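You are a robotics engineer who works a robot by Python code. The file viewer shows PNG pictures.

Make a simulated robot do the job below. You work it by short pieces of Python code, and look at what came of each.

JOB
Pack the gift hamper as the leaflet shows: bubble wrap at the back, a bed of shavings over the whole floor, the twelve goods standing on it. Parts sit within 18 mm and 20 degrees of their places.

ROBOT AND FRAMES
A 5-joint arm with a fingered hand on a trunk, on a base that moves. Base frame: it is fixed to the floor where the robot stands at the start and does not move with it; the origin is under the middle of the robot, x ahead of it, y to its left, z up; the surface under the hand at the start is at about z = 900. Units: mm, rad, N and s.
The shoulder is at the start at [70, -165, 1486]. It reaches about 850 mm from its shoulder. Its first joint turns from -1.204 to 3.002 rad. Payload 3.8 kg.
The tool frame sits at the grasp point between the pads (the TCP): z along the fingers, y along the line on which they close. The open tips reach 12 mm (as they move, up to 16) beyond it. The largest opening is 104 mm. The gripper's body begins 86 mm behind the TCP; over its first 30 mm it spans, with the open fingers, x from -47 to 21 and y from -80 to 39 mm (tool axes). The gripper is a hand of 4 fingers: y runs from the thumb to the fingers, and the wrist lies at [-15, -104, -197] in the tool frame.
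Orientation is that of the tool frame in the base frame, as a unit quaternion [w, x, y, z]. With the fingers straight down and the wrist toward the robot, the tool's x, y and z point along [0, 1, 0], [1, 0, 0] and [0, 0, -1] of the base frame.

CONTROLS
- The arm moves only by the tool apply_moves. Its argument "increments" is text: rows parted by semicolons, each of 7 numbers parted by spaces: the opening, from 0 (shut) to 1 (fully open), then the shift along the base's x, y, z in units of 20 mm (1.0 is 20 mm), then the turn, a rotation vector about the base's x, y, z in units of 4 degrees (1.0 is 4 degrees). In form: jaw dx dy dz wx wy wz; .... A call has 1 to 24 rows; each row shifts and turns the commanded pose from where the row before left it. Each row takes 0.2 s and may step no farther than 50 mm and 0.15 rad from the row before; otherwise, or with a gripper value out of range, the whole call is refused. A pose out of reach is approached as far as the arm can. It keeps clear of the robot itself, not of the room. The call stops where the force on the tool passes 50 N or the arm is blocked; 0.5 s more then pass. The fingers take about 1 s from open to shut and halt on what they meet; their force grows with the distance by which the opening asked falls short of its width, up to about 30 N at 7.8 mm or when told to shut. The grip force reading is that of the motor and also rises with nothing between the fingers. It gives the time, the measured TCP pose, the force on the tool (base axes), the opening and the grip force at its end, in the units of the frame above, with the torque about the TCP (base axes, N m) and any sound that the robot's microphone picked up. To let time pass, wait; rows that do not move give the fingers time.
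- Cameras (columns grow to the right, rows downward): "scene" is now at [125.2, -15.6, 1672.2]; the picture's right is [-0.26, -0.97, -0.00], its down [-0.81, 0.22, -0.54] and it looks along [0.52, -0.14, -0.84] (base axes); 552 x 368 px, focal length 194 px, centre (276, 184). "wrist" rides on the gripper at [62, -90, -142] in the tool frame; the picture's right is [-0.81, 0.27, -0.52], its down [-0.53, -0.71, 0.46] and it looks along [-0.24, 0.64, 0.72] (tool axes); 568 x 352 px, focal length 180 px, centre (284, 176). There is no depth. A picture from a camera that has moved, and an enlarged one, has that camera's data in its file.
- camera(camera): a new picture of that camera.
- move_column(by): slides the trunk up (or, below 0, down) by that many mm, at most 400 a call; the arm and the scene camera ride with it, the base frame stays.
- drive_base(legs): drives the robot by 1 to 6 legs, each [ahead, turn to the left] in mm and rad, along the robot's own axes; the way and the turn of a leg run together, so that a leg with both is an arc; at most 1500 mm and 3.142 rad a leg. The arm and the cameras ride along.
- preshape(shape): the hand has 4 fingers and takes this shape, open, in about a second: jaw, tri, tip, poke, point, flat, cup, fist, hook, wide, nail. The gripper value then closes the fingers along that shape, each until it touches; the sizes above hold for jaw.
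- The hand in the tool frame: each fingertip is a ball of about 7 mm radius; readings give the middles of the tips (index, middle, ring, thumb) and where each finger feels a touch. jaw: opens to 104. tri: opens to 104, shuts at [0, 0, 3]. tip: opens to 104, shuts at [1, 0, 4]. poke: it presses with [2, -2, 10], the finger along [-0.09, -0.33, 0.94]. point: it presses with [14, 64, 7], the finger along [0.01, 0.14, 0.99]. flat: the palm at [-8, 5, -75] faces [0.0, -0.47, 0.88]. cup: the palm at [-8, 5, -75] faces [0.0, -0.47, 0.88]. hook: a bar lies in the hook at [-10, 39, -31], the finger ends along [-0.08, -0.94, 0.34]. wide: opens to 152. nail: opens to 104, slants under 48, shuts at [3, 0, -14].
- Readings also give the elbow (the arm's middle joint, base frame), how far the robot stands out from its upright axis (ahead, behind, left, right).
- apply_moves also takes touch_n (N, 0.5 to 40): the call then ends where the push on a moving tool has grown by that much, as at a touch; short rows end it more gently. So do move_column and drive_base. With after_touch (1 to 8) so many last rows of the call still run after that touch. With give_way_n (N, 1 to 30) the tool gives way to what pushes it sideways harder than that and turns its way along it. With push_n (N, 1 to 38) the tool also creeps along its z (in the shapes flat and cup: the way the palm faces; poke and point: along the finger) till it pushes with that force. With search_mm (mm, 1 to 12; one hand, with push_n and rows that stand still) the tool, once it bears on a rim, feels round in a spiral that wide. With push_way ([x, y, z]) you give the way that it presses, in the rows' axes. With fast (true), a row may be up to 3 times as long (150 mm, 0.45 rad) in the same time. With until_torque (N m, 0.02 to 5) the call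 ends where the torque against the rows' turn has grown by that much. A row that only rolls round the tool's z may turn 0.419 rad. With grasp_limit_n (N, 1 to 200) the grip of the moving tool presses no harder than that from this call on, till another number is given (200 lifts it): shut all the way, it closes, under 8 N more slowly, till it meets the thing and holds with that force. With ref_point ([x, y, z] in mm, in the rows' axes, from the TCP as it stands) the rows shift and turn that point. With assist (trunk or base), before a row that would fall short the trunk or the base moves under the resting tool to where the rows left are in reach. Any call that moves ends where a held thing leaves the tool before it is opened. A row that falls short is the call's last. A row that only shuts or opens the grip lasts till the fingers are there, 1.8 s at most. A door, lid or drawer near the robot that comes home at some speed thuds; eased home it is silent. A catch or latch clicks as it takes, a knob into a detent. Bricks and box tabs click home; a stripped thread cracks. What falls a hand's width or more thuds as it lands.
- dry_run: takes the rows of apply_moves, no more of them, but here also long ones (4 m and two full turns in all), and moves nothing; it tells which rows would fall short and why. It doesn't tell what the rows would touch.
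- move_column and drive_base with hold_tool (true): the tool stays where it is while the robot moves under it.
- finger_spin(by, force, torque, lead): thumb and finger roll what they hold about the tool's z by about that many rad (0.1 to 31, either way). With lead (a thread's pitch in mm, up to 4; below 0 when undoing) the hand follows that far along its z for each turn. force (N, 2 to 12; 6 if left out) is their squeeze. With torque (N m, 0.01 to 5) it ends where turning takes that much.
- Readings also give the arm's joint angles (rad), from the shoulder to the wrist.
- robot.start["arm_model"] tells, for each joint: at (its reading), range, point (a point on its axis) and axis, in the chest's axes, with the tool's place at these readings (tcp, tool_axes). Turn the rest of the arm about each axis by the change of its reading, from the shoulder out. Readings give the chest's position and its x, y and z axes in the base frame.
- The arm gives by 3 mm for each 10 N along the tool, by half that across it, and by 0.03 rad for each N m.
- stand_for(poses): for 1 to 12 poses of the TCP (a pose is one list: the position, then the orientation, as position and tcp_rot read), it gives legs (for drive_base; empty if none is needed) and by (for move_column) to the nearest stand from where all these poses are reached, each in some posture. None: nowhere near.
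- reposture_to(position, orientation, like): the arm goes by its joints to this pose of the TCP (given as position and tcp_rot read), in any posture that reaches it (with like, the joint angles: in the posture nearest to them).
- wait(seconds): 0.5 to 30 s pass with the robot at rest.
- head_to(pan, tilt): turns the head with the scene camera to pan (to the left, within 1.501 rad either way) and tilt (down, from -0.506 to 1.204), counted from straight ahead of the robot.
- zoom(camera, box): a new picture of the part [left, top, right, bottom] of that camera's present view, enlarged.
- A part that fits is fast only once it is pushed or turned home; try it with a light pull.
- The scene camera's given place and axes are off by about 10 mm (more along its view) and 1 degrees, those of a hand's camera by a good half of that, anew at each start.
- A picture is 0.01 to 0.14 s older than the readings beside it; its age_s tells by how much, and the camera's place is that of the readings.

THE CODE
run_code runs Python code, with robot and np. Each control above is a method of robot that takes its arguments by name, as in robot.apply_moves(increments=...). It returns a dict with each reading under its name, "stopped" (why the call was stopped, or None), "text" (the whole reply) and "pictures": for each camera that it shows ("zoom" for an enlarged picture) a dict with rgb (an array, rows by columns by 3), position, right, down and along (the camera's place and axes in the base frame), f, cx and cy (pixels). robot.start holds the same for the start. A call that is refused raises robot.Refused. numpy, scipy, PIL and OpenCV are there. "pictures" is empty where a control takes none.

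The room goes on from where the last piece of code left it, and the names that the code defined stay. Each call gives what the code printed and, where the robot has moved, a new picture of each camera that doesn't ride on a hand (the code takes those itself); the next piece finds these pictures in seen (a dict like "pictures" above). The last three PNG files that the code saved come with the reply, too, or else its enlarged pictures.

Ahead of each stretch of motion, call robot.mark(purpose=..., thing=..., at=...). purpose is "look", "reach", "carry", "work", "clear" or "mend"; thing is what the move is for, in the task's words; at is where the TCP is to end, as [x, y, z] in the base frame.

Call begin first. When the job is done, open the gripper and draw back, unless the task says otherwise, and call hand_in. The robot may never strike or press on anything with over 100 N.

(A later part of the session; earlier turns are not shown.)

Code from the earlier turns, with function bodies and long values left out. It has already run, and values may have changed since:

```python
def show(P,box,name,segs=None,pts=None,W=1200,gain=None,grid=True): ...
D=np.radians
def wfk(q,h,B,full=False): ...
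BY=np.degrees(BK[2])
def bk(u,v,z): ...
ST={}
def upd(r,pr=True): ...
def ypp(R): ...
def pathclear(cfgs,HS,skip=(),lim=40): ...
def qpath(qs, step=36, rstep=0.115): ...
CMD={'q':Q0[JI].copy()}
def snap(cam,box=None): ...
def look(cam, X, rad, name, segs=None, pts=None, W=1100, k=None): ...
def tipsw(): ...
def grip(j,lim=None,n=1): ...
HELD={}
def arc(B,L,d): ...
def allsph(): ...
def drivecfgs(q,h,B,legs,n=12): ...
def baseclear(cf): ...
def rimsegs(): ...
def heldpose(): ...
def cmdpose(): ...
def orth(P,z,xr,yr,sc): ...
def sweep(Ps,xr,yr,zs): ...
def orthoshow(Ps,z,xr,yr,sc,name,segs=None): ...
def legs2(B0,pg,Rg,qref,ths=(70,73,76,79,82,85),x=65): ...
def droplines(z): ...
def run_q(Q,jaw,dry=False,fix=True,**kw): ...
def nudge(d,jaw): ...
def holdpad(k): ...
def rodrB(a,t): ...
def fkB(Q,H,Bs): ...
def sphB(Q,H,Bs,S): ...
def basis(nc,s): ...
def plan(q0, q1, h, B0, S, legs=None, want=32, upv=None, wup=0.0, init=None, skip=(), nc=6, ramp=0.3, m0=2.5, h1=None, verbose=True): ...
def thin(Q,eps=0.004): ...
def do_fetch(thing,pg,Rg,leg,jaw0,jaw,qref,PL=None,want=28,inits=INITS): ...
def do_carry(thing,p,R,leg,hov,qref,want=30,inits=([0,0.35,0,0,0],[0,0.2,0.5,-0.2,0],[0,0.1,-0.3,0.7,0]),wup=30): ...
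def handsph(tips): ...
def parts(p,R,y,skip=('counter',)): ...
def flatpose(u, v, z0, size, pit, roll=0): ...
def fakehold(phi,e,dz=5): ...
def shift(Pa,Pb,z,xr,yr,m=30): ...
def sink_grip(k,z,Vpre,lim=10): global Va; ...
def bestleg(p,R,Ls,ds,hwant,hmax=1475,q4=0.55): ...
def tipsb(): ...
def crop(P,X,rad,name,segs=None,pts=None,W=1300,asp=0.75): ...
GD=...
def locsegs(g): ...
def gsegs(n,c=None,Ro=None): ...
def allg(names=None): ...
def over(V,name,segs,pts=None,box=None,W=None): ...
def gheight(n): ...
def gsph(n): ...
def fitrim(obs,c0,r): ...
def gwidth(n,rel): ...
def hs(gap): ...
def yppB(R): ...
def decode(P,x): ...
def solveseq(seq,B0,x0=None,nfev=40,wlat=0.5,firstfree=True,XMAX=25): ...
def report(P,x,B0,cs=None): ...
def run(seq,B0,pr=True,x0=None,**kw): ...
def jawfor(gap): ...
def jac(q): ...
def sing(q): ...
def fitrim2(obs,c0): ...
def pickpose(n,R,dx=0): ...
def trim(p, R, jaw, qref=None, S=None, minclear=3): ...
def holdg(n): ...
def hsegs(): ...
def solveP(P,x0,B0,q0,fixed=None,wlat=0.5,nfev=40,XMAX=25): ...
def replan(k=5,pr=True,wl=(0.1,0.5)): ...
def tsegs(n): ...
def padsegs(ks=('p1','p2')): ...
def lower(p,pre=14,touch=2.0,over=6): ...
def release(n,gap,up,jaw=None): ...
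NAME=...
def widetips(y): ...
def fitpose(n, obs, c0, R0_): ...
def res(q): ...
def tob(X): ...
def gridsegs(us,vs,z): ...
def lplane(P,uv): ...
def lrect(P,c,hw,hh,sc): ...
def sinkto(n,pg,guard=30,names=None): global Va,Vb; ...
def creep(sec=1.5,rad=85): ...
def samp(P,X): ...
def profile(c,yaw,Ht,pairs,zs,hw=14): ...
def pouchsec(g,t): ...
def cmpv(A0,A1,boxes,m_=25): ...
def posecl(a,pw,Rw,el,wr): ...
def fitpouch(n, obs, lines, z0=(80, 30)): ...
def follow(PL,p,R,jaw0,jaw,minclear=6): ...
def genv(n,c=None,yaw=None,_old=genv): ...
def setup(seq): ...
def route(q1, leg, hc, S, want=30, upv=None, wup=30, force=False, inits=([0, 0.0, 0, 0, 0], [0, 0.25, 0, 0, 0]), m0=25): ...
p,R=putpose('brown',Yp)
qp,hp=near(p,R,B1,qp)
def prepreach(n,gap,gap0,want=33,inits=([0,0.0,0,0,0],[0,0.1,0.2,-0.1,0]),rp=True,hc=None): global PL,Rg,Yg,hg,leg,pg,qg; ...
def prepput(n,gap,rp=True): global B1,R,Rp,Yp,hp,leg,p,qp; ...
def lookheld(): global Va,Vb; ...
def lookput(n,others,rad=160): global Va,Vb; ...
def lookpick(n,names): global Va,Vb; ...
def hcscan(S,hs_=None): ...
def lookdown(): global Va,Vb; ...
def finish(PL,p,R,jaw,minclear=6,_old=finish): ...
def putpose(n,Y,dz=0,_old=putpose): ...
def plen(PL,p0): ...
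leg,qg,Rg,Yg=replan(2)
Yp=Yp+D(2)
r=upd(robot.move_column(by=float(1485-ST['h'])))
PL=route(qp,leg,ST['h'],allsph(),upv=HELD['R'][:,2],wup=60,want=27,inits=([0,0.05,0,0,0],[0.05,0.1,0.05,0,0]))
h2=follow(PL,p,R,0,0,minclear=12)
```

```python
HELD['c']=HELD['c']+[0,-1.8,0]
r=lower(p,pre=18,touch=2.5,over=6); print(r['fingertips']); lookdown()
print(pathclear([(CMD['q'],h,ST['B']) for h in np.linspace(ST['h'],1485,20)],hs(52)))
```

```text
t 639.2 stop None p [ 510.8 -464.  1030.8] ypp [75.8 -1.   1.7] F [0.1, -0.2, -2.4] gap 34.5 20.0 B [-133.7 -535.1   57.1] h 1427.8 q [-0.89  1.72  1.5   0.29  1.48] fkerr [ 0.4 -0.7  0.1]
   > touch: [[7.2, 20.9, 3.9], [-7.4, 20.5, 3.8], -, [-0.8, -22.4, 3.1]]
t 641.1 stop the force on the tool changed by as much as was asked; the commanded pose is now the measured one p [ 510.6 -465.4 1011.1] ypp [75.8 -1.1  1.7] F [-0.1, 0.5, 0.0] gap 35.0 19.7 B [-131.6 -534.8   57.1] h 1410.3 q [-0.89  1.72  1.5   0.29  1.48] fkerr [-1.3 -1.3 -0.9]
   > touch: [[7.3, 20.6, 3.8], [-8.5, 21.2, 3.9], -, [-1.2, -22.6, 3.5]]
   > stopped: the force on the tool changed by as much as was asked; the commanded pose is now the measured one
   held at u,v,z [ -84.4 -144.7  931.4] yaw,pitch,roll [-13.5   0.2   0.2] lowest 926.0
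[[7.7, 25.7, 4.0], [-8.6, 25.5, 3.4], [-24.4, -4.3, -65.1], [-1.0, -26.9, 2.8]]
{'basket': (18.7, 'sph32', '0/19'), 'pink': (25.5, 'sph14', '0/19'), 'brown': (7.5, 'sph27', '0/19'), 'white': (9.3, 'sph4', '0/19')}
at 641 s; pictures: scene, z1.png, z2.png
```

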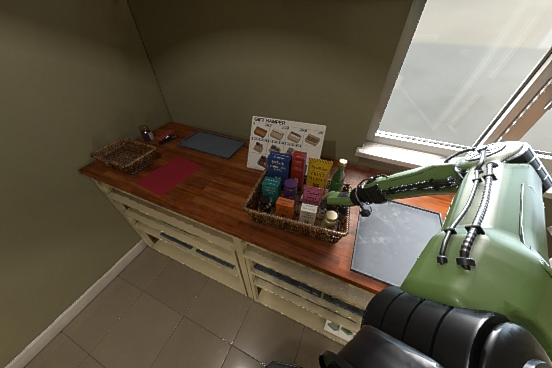

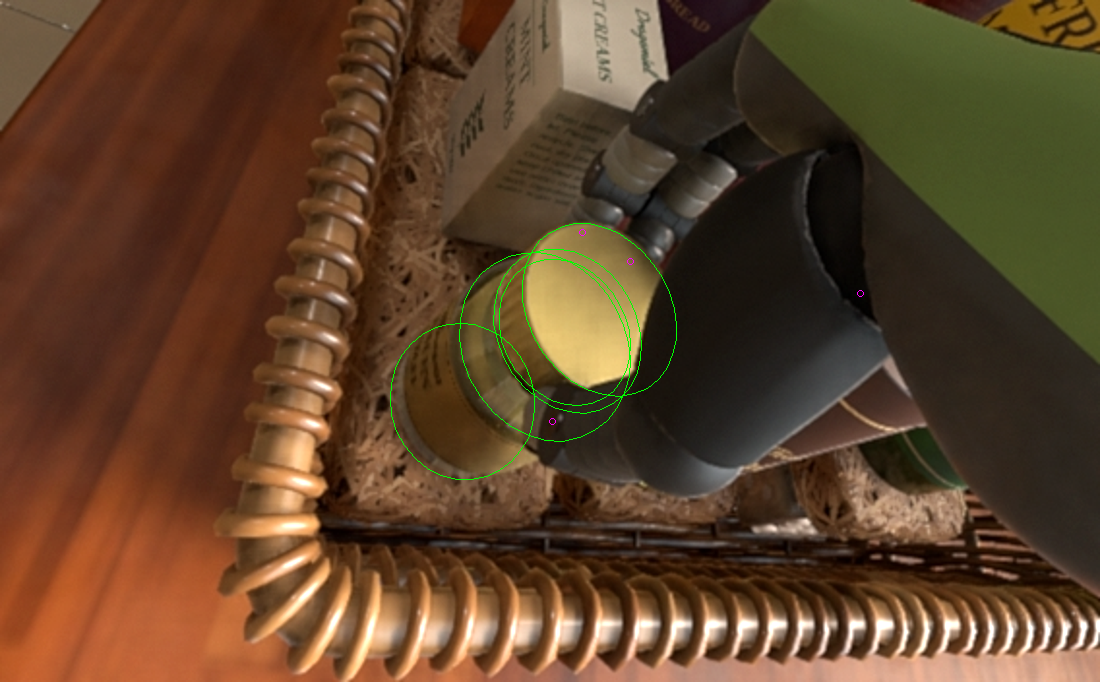

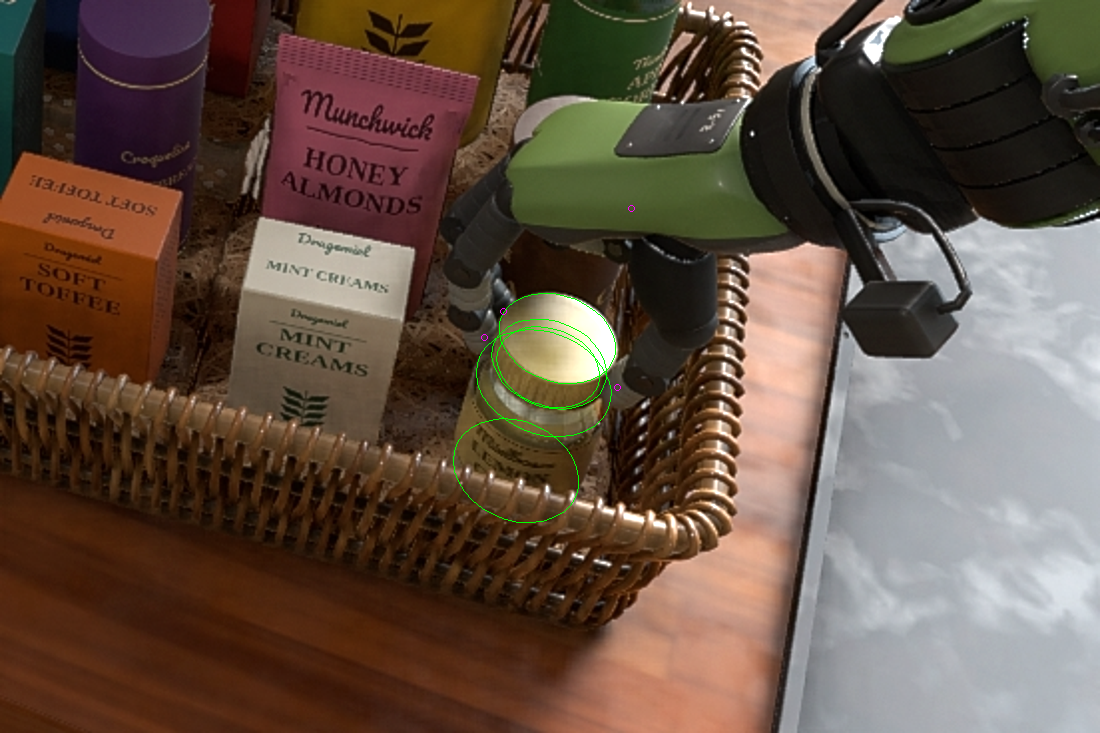

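```python
r=release('yjar',53,75); assert not r['stopped'] and 'touch' not in r
r=upd(robot.move_column(by=float(1485-ST['h']))); assert not r['stopped']
sg=allg(['white','yjar','brown'])
Va=look('wrist',bk(-70,-120,990),140,'z1.png',sg,tipsw()); Vb=look('scene',bk(-20,-20,1020),230,'z2.png',sg,tipsw())
for q_ in ([-0.8,2.0,1.7,0.4,1.5],[-0.75,2.15,1.8,0.45,1.5],[-0.7,2.25,1.9,0.4,1.6],[-0.75,2.3,1.8,0.4,1.7]):
    p_,R_=wfk(np.array(q_),ST['h'],ST['B']); print(q_,p_.round(),tob(p_).round(),ypp(R_),pathclear([(q,ST['h'],ST['B']) for q in qpath([CMD['q'],np.array(q_)])],hs(53),lim=50))
```

```text
t 642.4 stop None p [ 511.2 -464.8 1012.3] ypp [75.7 -1.   1.7] F [0.1, -0.9, 0.8] gap 52.2 0.1 B [-133.4 -535.2   57.1] h 1410.5 q [-0.89  1.72  1.5   0.29  1.48] fkerr [ 1.4 -0.5  0.2]
   > mean force: [-0.1, -0.03, -0.43]
   > joints allow a turn about the tool's z of: [0.0, 0.0]
   tips [[7.9, 32.7, 4.0], [-8.9, 34.0, 4.5], [-25.2, -7.3, -56.0], [0.7, -33.3, 3.3]]
t 643.8 stop None p [ 511.4 -464.9 1085.9] ypp [75.9 -1.1  1.8] F [-0.9, 0.0, -0.6] gap 52.2 0.1 B [-133.  -535.    57.1] h 1483.2 q [-0.89  1.72  1.5   0.29  1.48] fkerr [ 0.9 -0.6  1. ]
[-0.8, 2.0, 1.7, 0.4, 1.5] [ 430. -356. 1164.] [-155.  -30. 1164.] [98.1 -3.8  2.9] {'pink': (48.6, 'sph13', '0/6'), 'brown': (41.2, 'sph10', '0/6')}
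[-0.75, 2.15, 1.8, 0.45, 1.5] [ 383. -326. 1199.] [-200.    4. 1199.] [109.4  -4.2   1.4] {'pink': (48.6, 'sph13', '0/8'), 'brown': (41.2, 'sph10', '0/8')}
[-0.7, 2.25, 1.9, 0.4, 1.6] [ 350. -308. 1222.] [-232.   24. 1222.] [110.2  -5.   -0.5] {'pink': (48.6, 'sph13', '0/9'), 'brown': (41.2, 'sph10', '0/9')}
[-0.75, 2.3, 1.8, 0.4, 1.7] [ 385. -303. 1216.] [-196.   26. 1216.] [103.8  -4.4  -4.2] {'pink': (48.6, 'sph13', '0/9'), 'brown': (41.2, 'sph10', '0/9')}
at 644 s; pictures: scene, z1.png, z2.png
```

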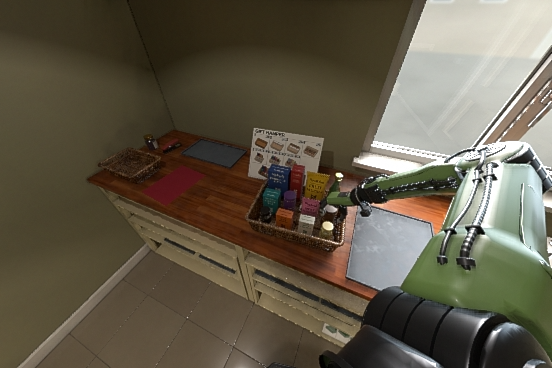

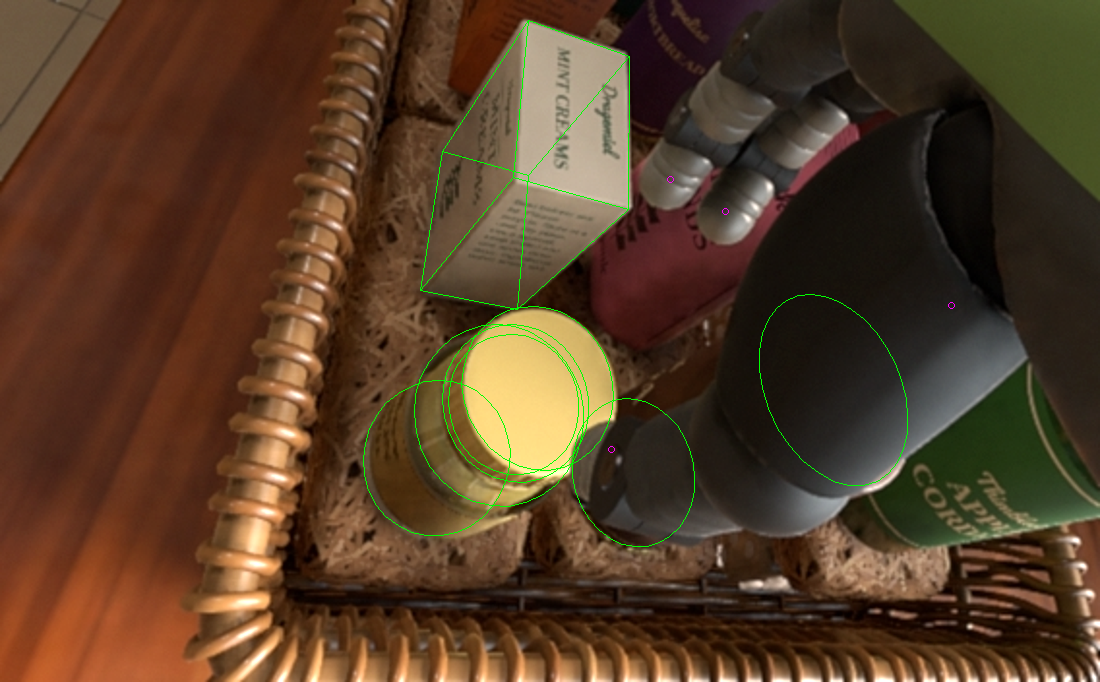

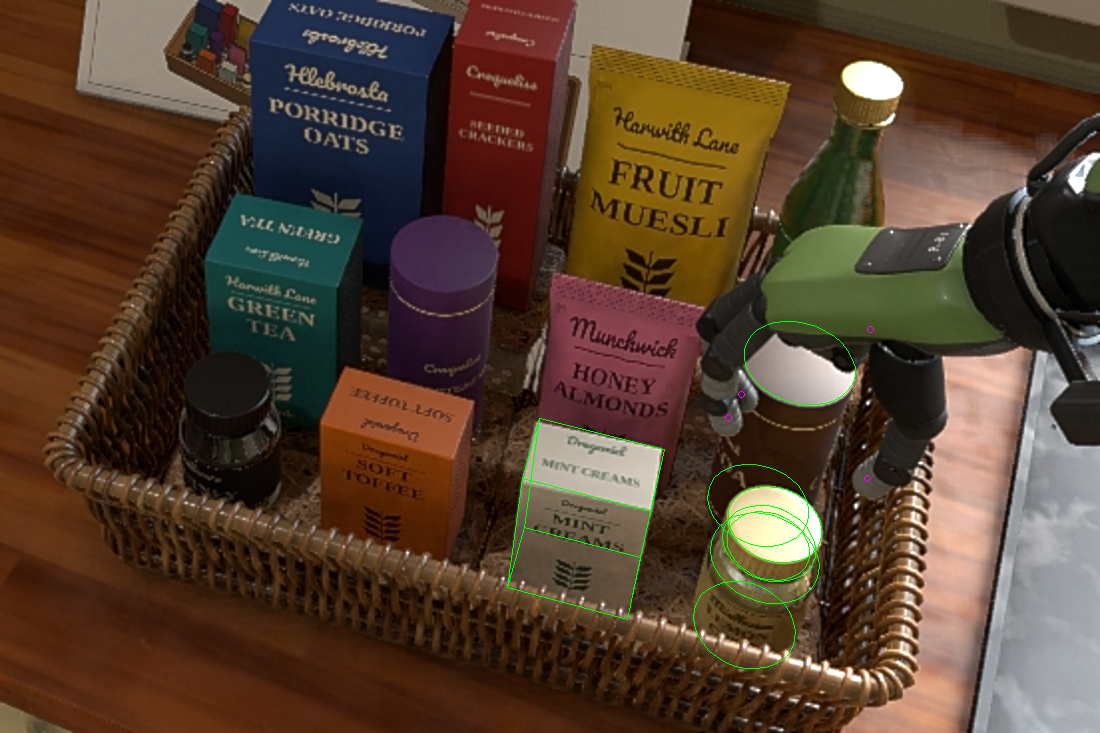

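```python
for q_ in ([-1.05,2.0,1.75,0.3,1.5],[-1.1,2.15,1.9,0.2,1.6],[-1.1,2.2,2.0,0.3,1.5],[-1.0,2.1,2.0,0.3,1.5],[-1.1,2.1,1.9,0.6,1.4],[-1.1,2.3,2.0,0.5,1.5]):
    p_,R_=wfk(np.array(q_),ST['h'],ST['B']); Q=qpath([CMD['q'],np.array(q_)])
    print(q_,p_.round(),tob(p_).round(),ypp(R_),pathclear([(q,ST['h'],ST['B']) for q in Q],hs(53),lim=50),pathclear([(Q[-1],ST['h'],ST['B'])],hs(104),lim=200),run_q(Q,0.5,dry=True)[:40])
```

```text
[-1.05, 2.0, 1.75, 0.3, 1.5] [ 377. -429. 1073.] [-214.  -99. 1073.] [ 95.  -10.6  -8.7] {'pink': (48.6, 'sph13', '0/5'), 'brown': (41.2, 'sph10', '0/5'), 'white': (45.8, 'sph10', '2/5')} {'basket': (67.4, 'sph10', '0/0'), 'floor': (165.1, 'sph10', '0/0'), 'counter': (151.7, 'sph10', '0/0'), 'f1': (145.6, 'sph10', '0/0'), 'f2': (152.5, 'sph10', '0/0'), 'pink': (160.9, 'sph26', '0/0'), 'brown': (158.7, 'sph23', '0/0'), 'purple': (172.2, 'sph29', '0/0'), 'black': (189.0, 'sph13', '0/0'), 'orange': (112.8, 'sph13', '0/0'), 'white': (98.1, 'sph26', '0/0'), 'yjar': (112.9, 'sph30', '0/0')} every row is in reach
fingertips at the 
[-1.1, 2.15, 1.9, 0.2, 1.6] [ 315. -420. 1071.] [-275.  -85. 1071.] [ 97.5 -14.3 -14.4] {'pink': (48.6, 'sph13', '0/7'), 'brown': (41.2, 'sph10', '0/7'), 'white': (46.6, 'sph10', '2/7')} {'basket': (111.8, 'sph26', '0/0'), 'counter': (147.6, 'sph10', '0/0'), 'f1': (185.4, 'sph10', '0/0'), 'f2': (189.4, 'sph10', '0/0'), 'orange': (156.8, 'sph27', '0/0'), 'white': (148.1, 'sph26', '0/0'), 'yjar': (165.9, 'sph30', '0/0')} every row is in reach
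fingertips at the 
[-1.1, 2.2, 2.0, 0.3, 1.5] [ 252. -428. 1088.] [-339.  -88. 1088.] [110.1 -21.6 -12. ] {'pink': (48.6, 'sph13', '0/9'), 'brown': (41.2, 'sph10', '0/9'), 'white': (49.6, 'sph10', '2/9')} {'basket': (176.4, 'sph26', '0/0'), 'counter': (195.3, 'sph10', '0/0')} every row is in reach
fingertips at the 
[-1.0, 2.1, 2.0, 0.3, 1.5] [ 270. -404. 1108.] [-319.  -65. 1108.] [107.3 -18.8  -5.8] {'pink': (48.6, 'sph13', '0/9'), 'brown': (41.2, 'sph10', '0/9')} {'basket': (172.2, 'sph26', '0/0')} every row is in reach
fingertips at the 
[-1.1, 2.1, 1.9, 0.6, 1.4] [ 245. -446. 1105.] [-347. -106. 1105.] [117.8 -30.1  -3. ] {'pink': (48.6, 'sph13', '0/10'), 'brown': (41.2, 'sph10', '0/10'), 'white': (49.1, 'sph10', '2/10')} {'basket': (187.9, 'sph30', '0/0')} every row is in reach
fingertips at the 
[-1.1, 2.3, 2.0, 0.5, 1.5] [ 219. -435. 1115.] [-372.  -92. 1115.] [119.6 -30.5 -11.2] {'pink': (48.6, 'sph13', '0/10'), 'brown': (41.2, 'sph10', '0/10')} {} every row is in reach
fingertips at the
at 644 s; pictures: scene
```

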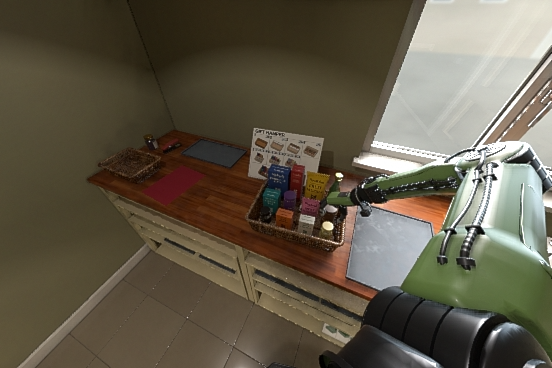

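```python
q_=np.array([-0.88,1.95,1.65,0.38,1.5]); Q=qpath([CMD['q'],q_],step=25); leg=[[0.0,-0.5]]
p_,R_=wfk(q_,ST['h'],ST['B']); print(tob(p_).round(),len(Q))
c1=pathclear([(q,ST['h'],ST['B']) for q in Q],hs(53),lim=50); c2=pathclear([(q,ST['h'],ST['B']) for q in Q[2:]],hs(104),lim=50); c3=pathclear(drivecfgs(q_,ST['h'],ST['B'],leg,20),hs(104),lim=80); print(c1,c2,c3)
assert min([v[0] for c_1 in (c1,c2,c3) for v in c_1.values()]+[99])>30 and baseclear(drivecfgs(q_,ST['h'],ST['B'],leg))>30
pe=wfk(q_,ST['h'],arc(ST['B'],*leg[0]))[0]; print(pe)
robot.mark(purpose='clear',thing='gift hamper',at=pe.round().tolist())
js=[jawfor(53)]*2+[1.0]*(len(Q)-3)
r=run_q(Q,js); assert not r['stopped']
r=upd(robot.drive_base(legs=leg)); assert not r['stopped']
Vb=look('scene',bk(0,0,1020),240,'z2.png',None,None,W=1400)
Vc=look('scene',bk(0,0,1020),240,'z1.png',[s for m in GD for s in (gsegs(m)[-1:] if GD[m]['k']!='box' else gsegs(m))]+rimsegs(),None,W=1400)
```

```text
[-146.  -64. 1128.] 7
{'pink': (48.6, 'sph13', '0/6'), 'brown': (41.2, 'sph10', '0/6')} {} {}
[ 441.42 -682.44 1127.56]
t 645.6 stop None p [ 440.9 -388.4 1129.9] ypp [93.4 -5.2 -0.2] F [-0.8, -0.7, -0.6] gap 95.7 0.0 B [-133.  -534.9   57.1] h 1483.2 q [-0.88  1.96  1.65  0.38  1.51] fkerr [-0.1 -0.8  1.2]
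   > joints allow a turn about the tool's z of: [0.0, 0.0]
t 647.6 stop None p [ 443.  -679.1 1130.5] ypp [64.9 -5.3 -0. ] F [0.4, -0.1, 0.2] gap 95.7 0.0 B [-131.4 -533.9   28.7] h 1482.3 q [-0.88  1.96  1.65  0.38  1.51] fkerr [-1.4 -1.1  1.8]
at 649 s; pictures: scene, z2.png, z1.png
```

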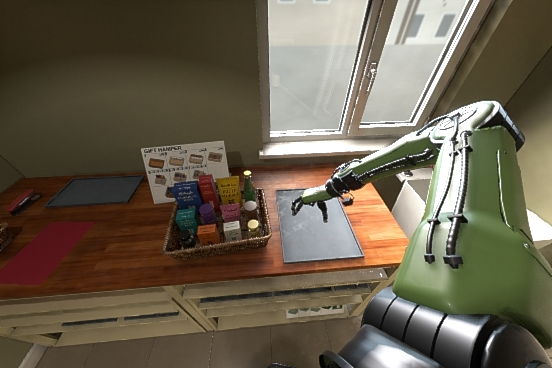

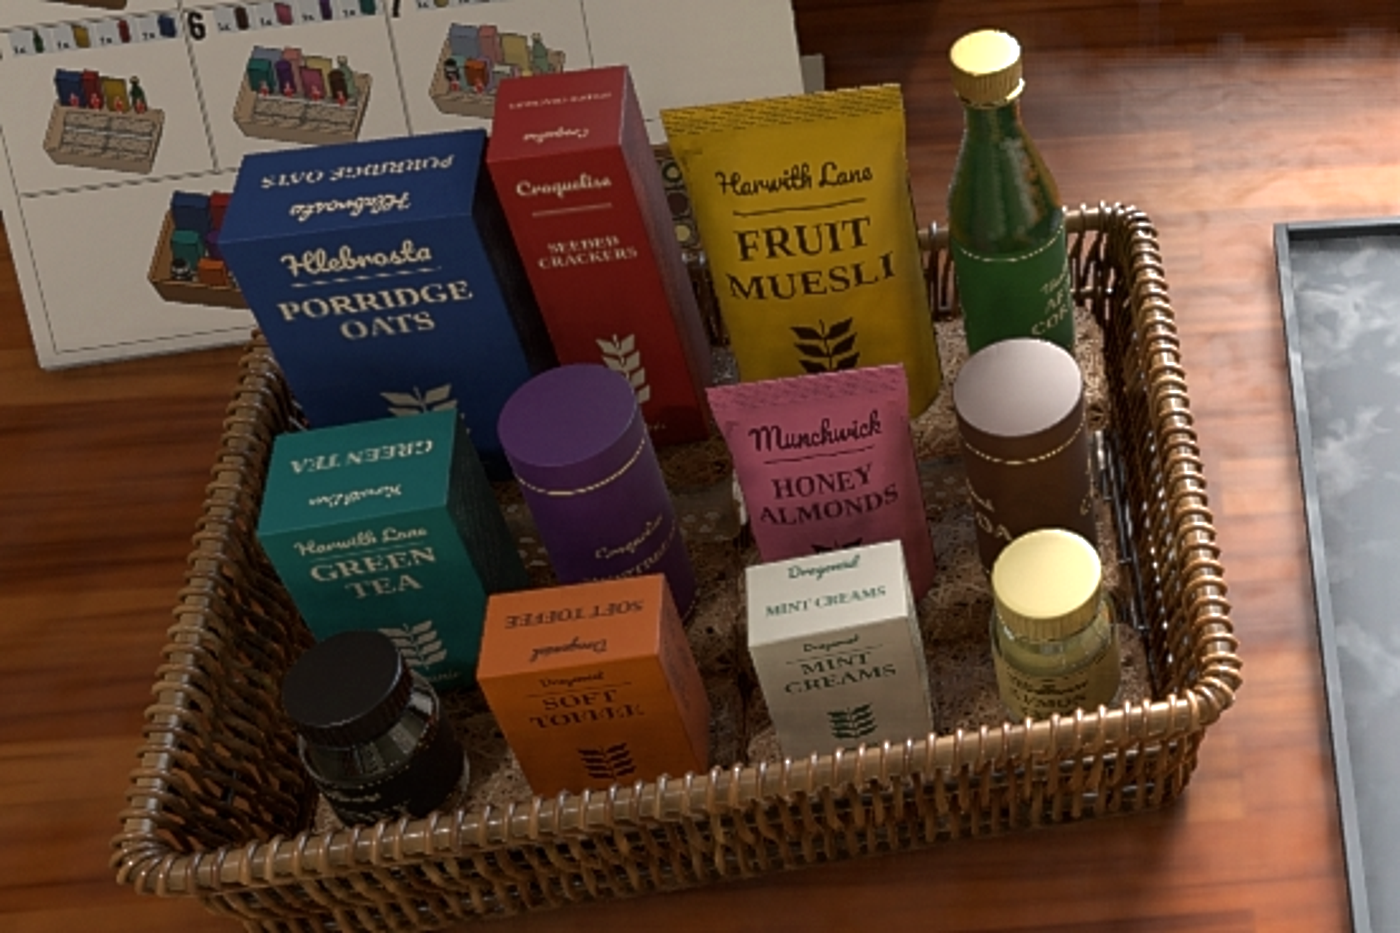

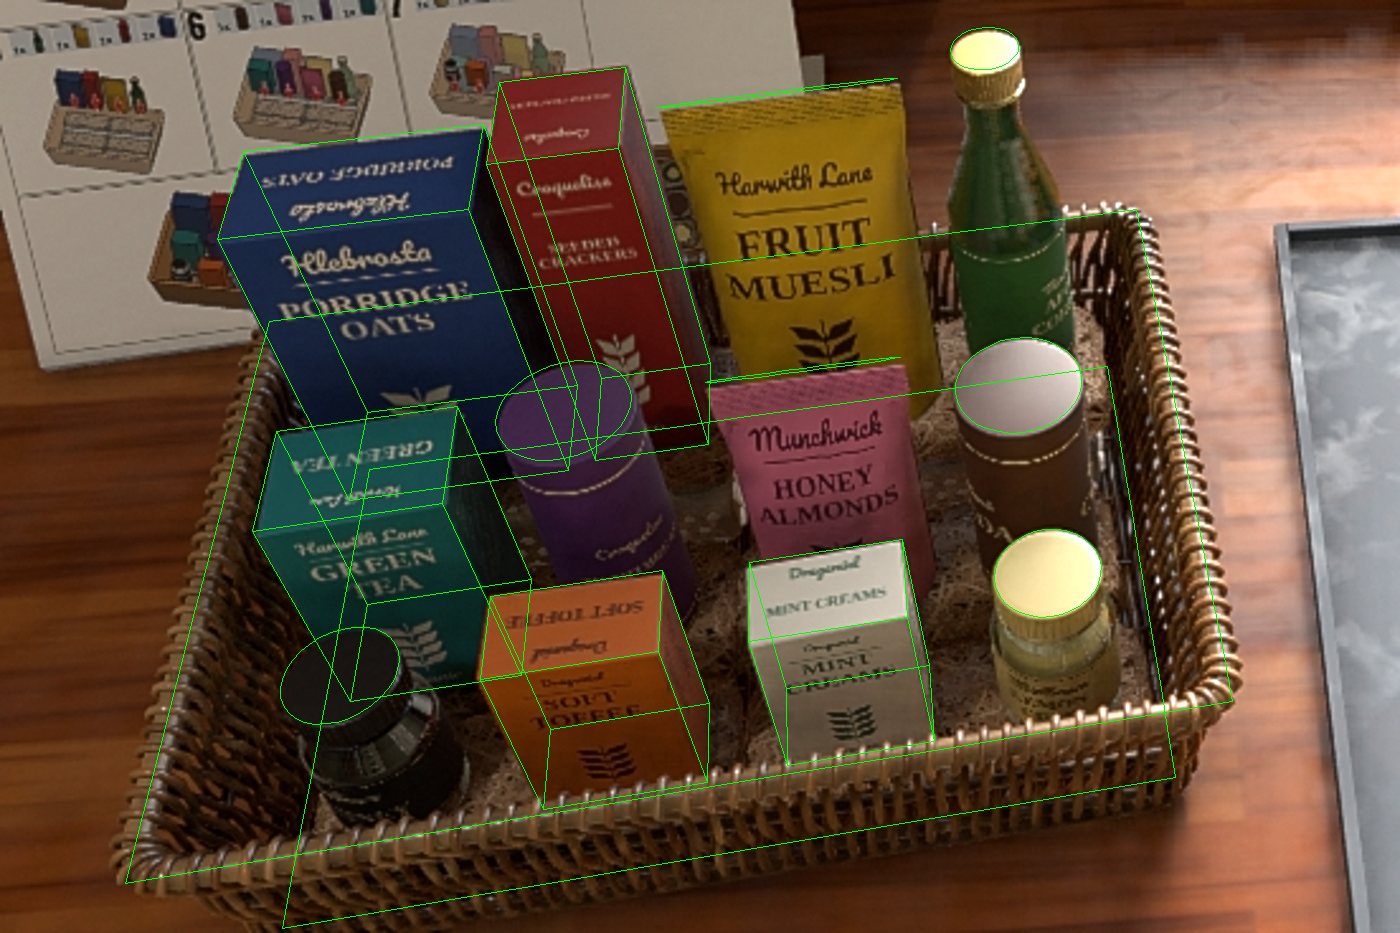

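```python
NOM=dict(bottle=(77,-143.5),yellow=(77,-55.5),red=(77,32.5),blue=(77,121),brown=(0,-139),pink=(0,-49.5),purple=(0,47),teal=(0,133),yjar=(-77,-138),white=(-77,-49),orange=(-77,49.7),black=(-77,138.7))
for m,(u,v) in NOM.items():
    l=tob(np.r_[GD[m]['c'],0]); y=(GD[m]['yaw']-BY+90)%180-90
    print('%-7s u,v %6.1f %6.1f  off %4.1f mm'%(m,l[0],l[1],np.hypot(l[0]-u,l[1]-v)),'' if GD[m]['k']=='lathe' else 'yaw %.1f'%y)
p_=snap('scene',[0,120,300,320]); show(p_,[0,0,p_['rgb'].shape[1],p_['rgb'].shape[0]],'z1.png',W=1300,grid=False)
p_=snap('wrist'); show(p_,[0,0,568,352],'z2.png',W=1100,grid=False)
```

```text
bottle  u,v   80.6 -146.1  off  4.4 mm 
yellow  u,v   78.0  -57.5  off  2.2 mm yaw 0.4
red     u,v   81.4   33.2  off  4.5 mm yaw 0.1
blue    u,v   78.8  120.5  off  1.9 mm yaw -0.3
brown   u,v   -6.1 -142.3  off  6.9 mm 
pink    u,v   -4.8  -54.0  off  6.6 mm yaw -0.7
purple  u,v   -4.7   45.0  off  5.1 mm 
teal    u,v   -5.1  132.1  off  5.2 mm yaw 0.0
yjar    u,v  -84.4 -144.7  off 10.0 mm 
white   u,v  -80.3  -54.5  off  6.4 mm yaw -0.1
orange  u,v  -82.1   45.6  off  6.5 mm yaw 0.2
black   u,v  -81.8  138.7  off  4.8 mm
at 652 s; pictures: z1.png, z2.png
```

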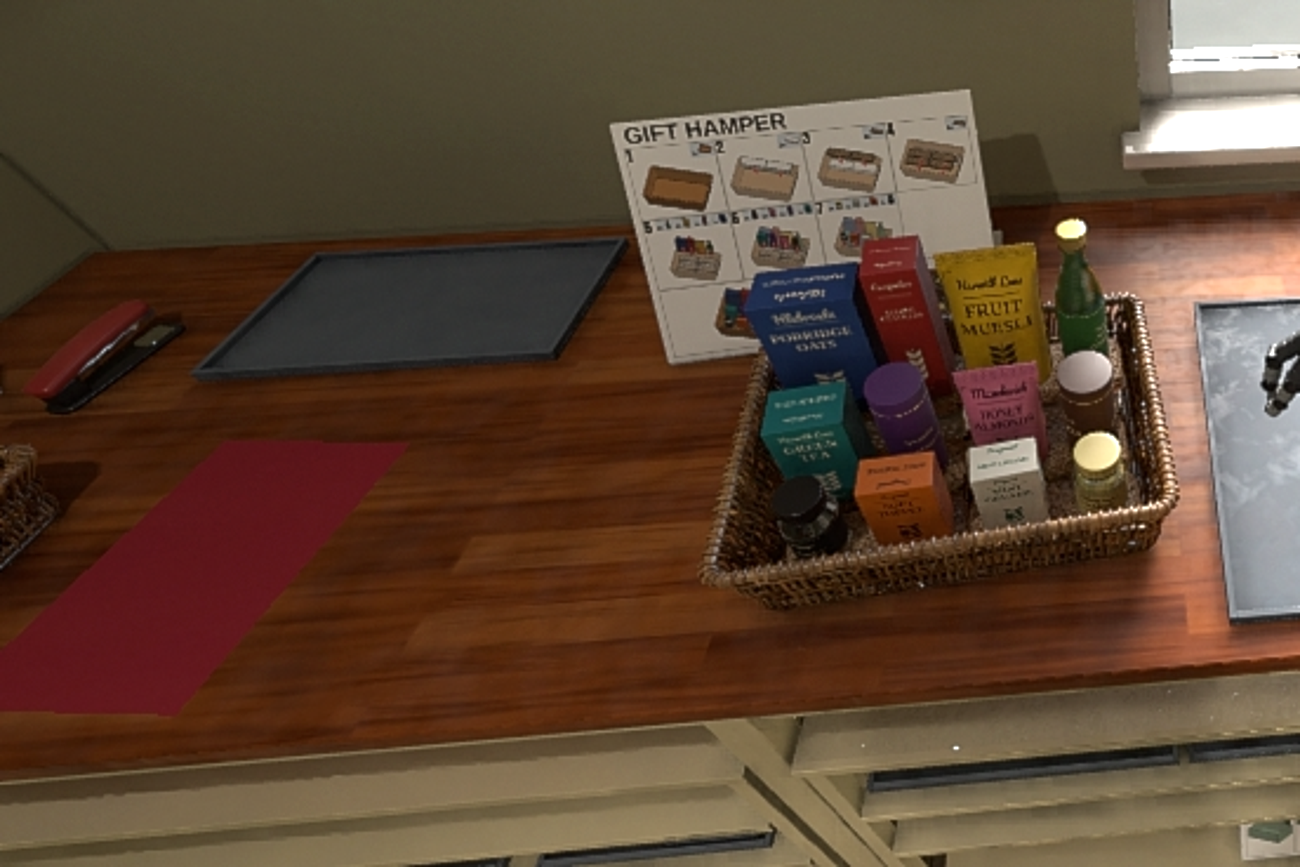

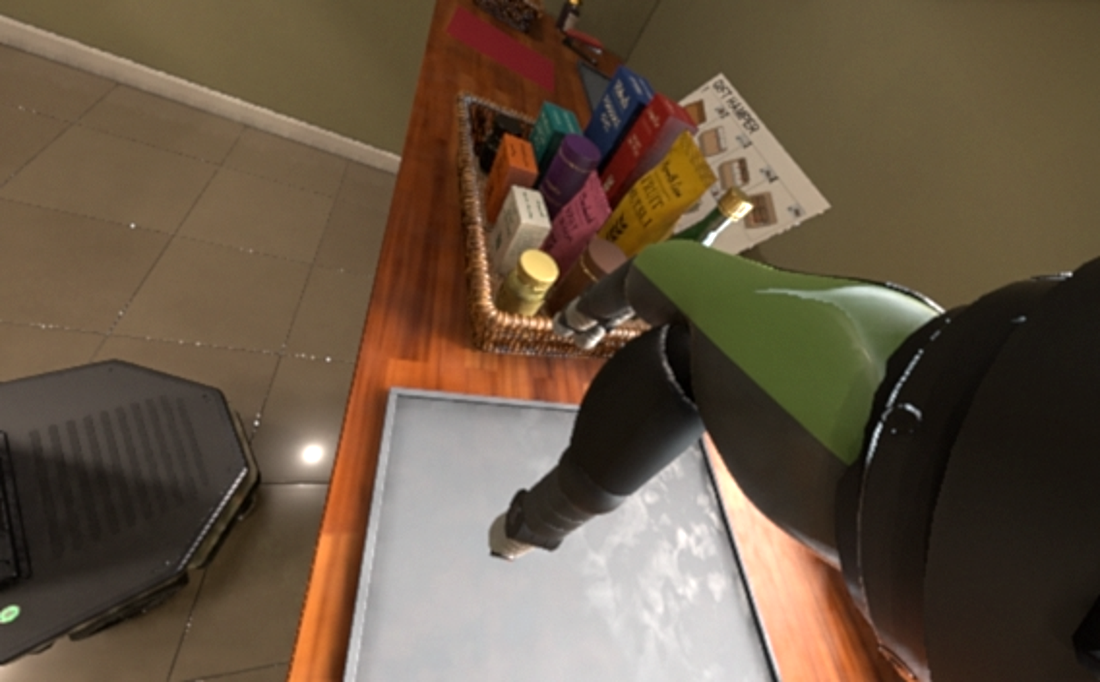

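Request:
hand_in()

```text
Handed in.
```

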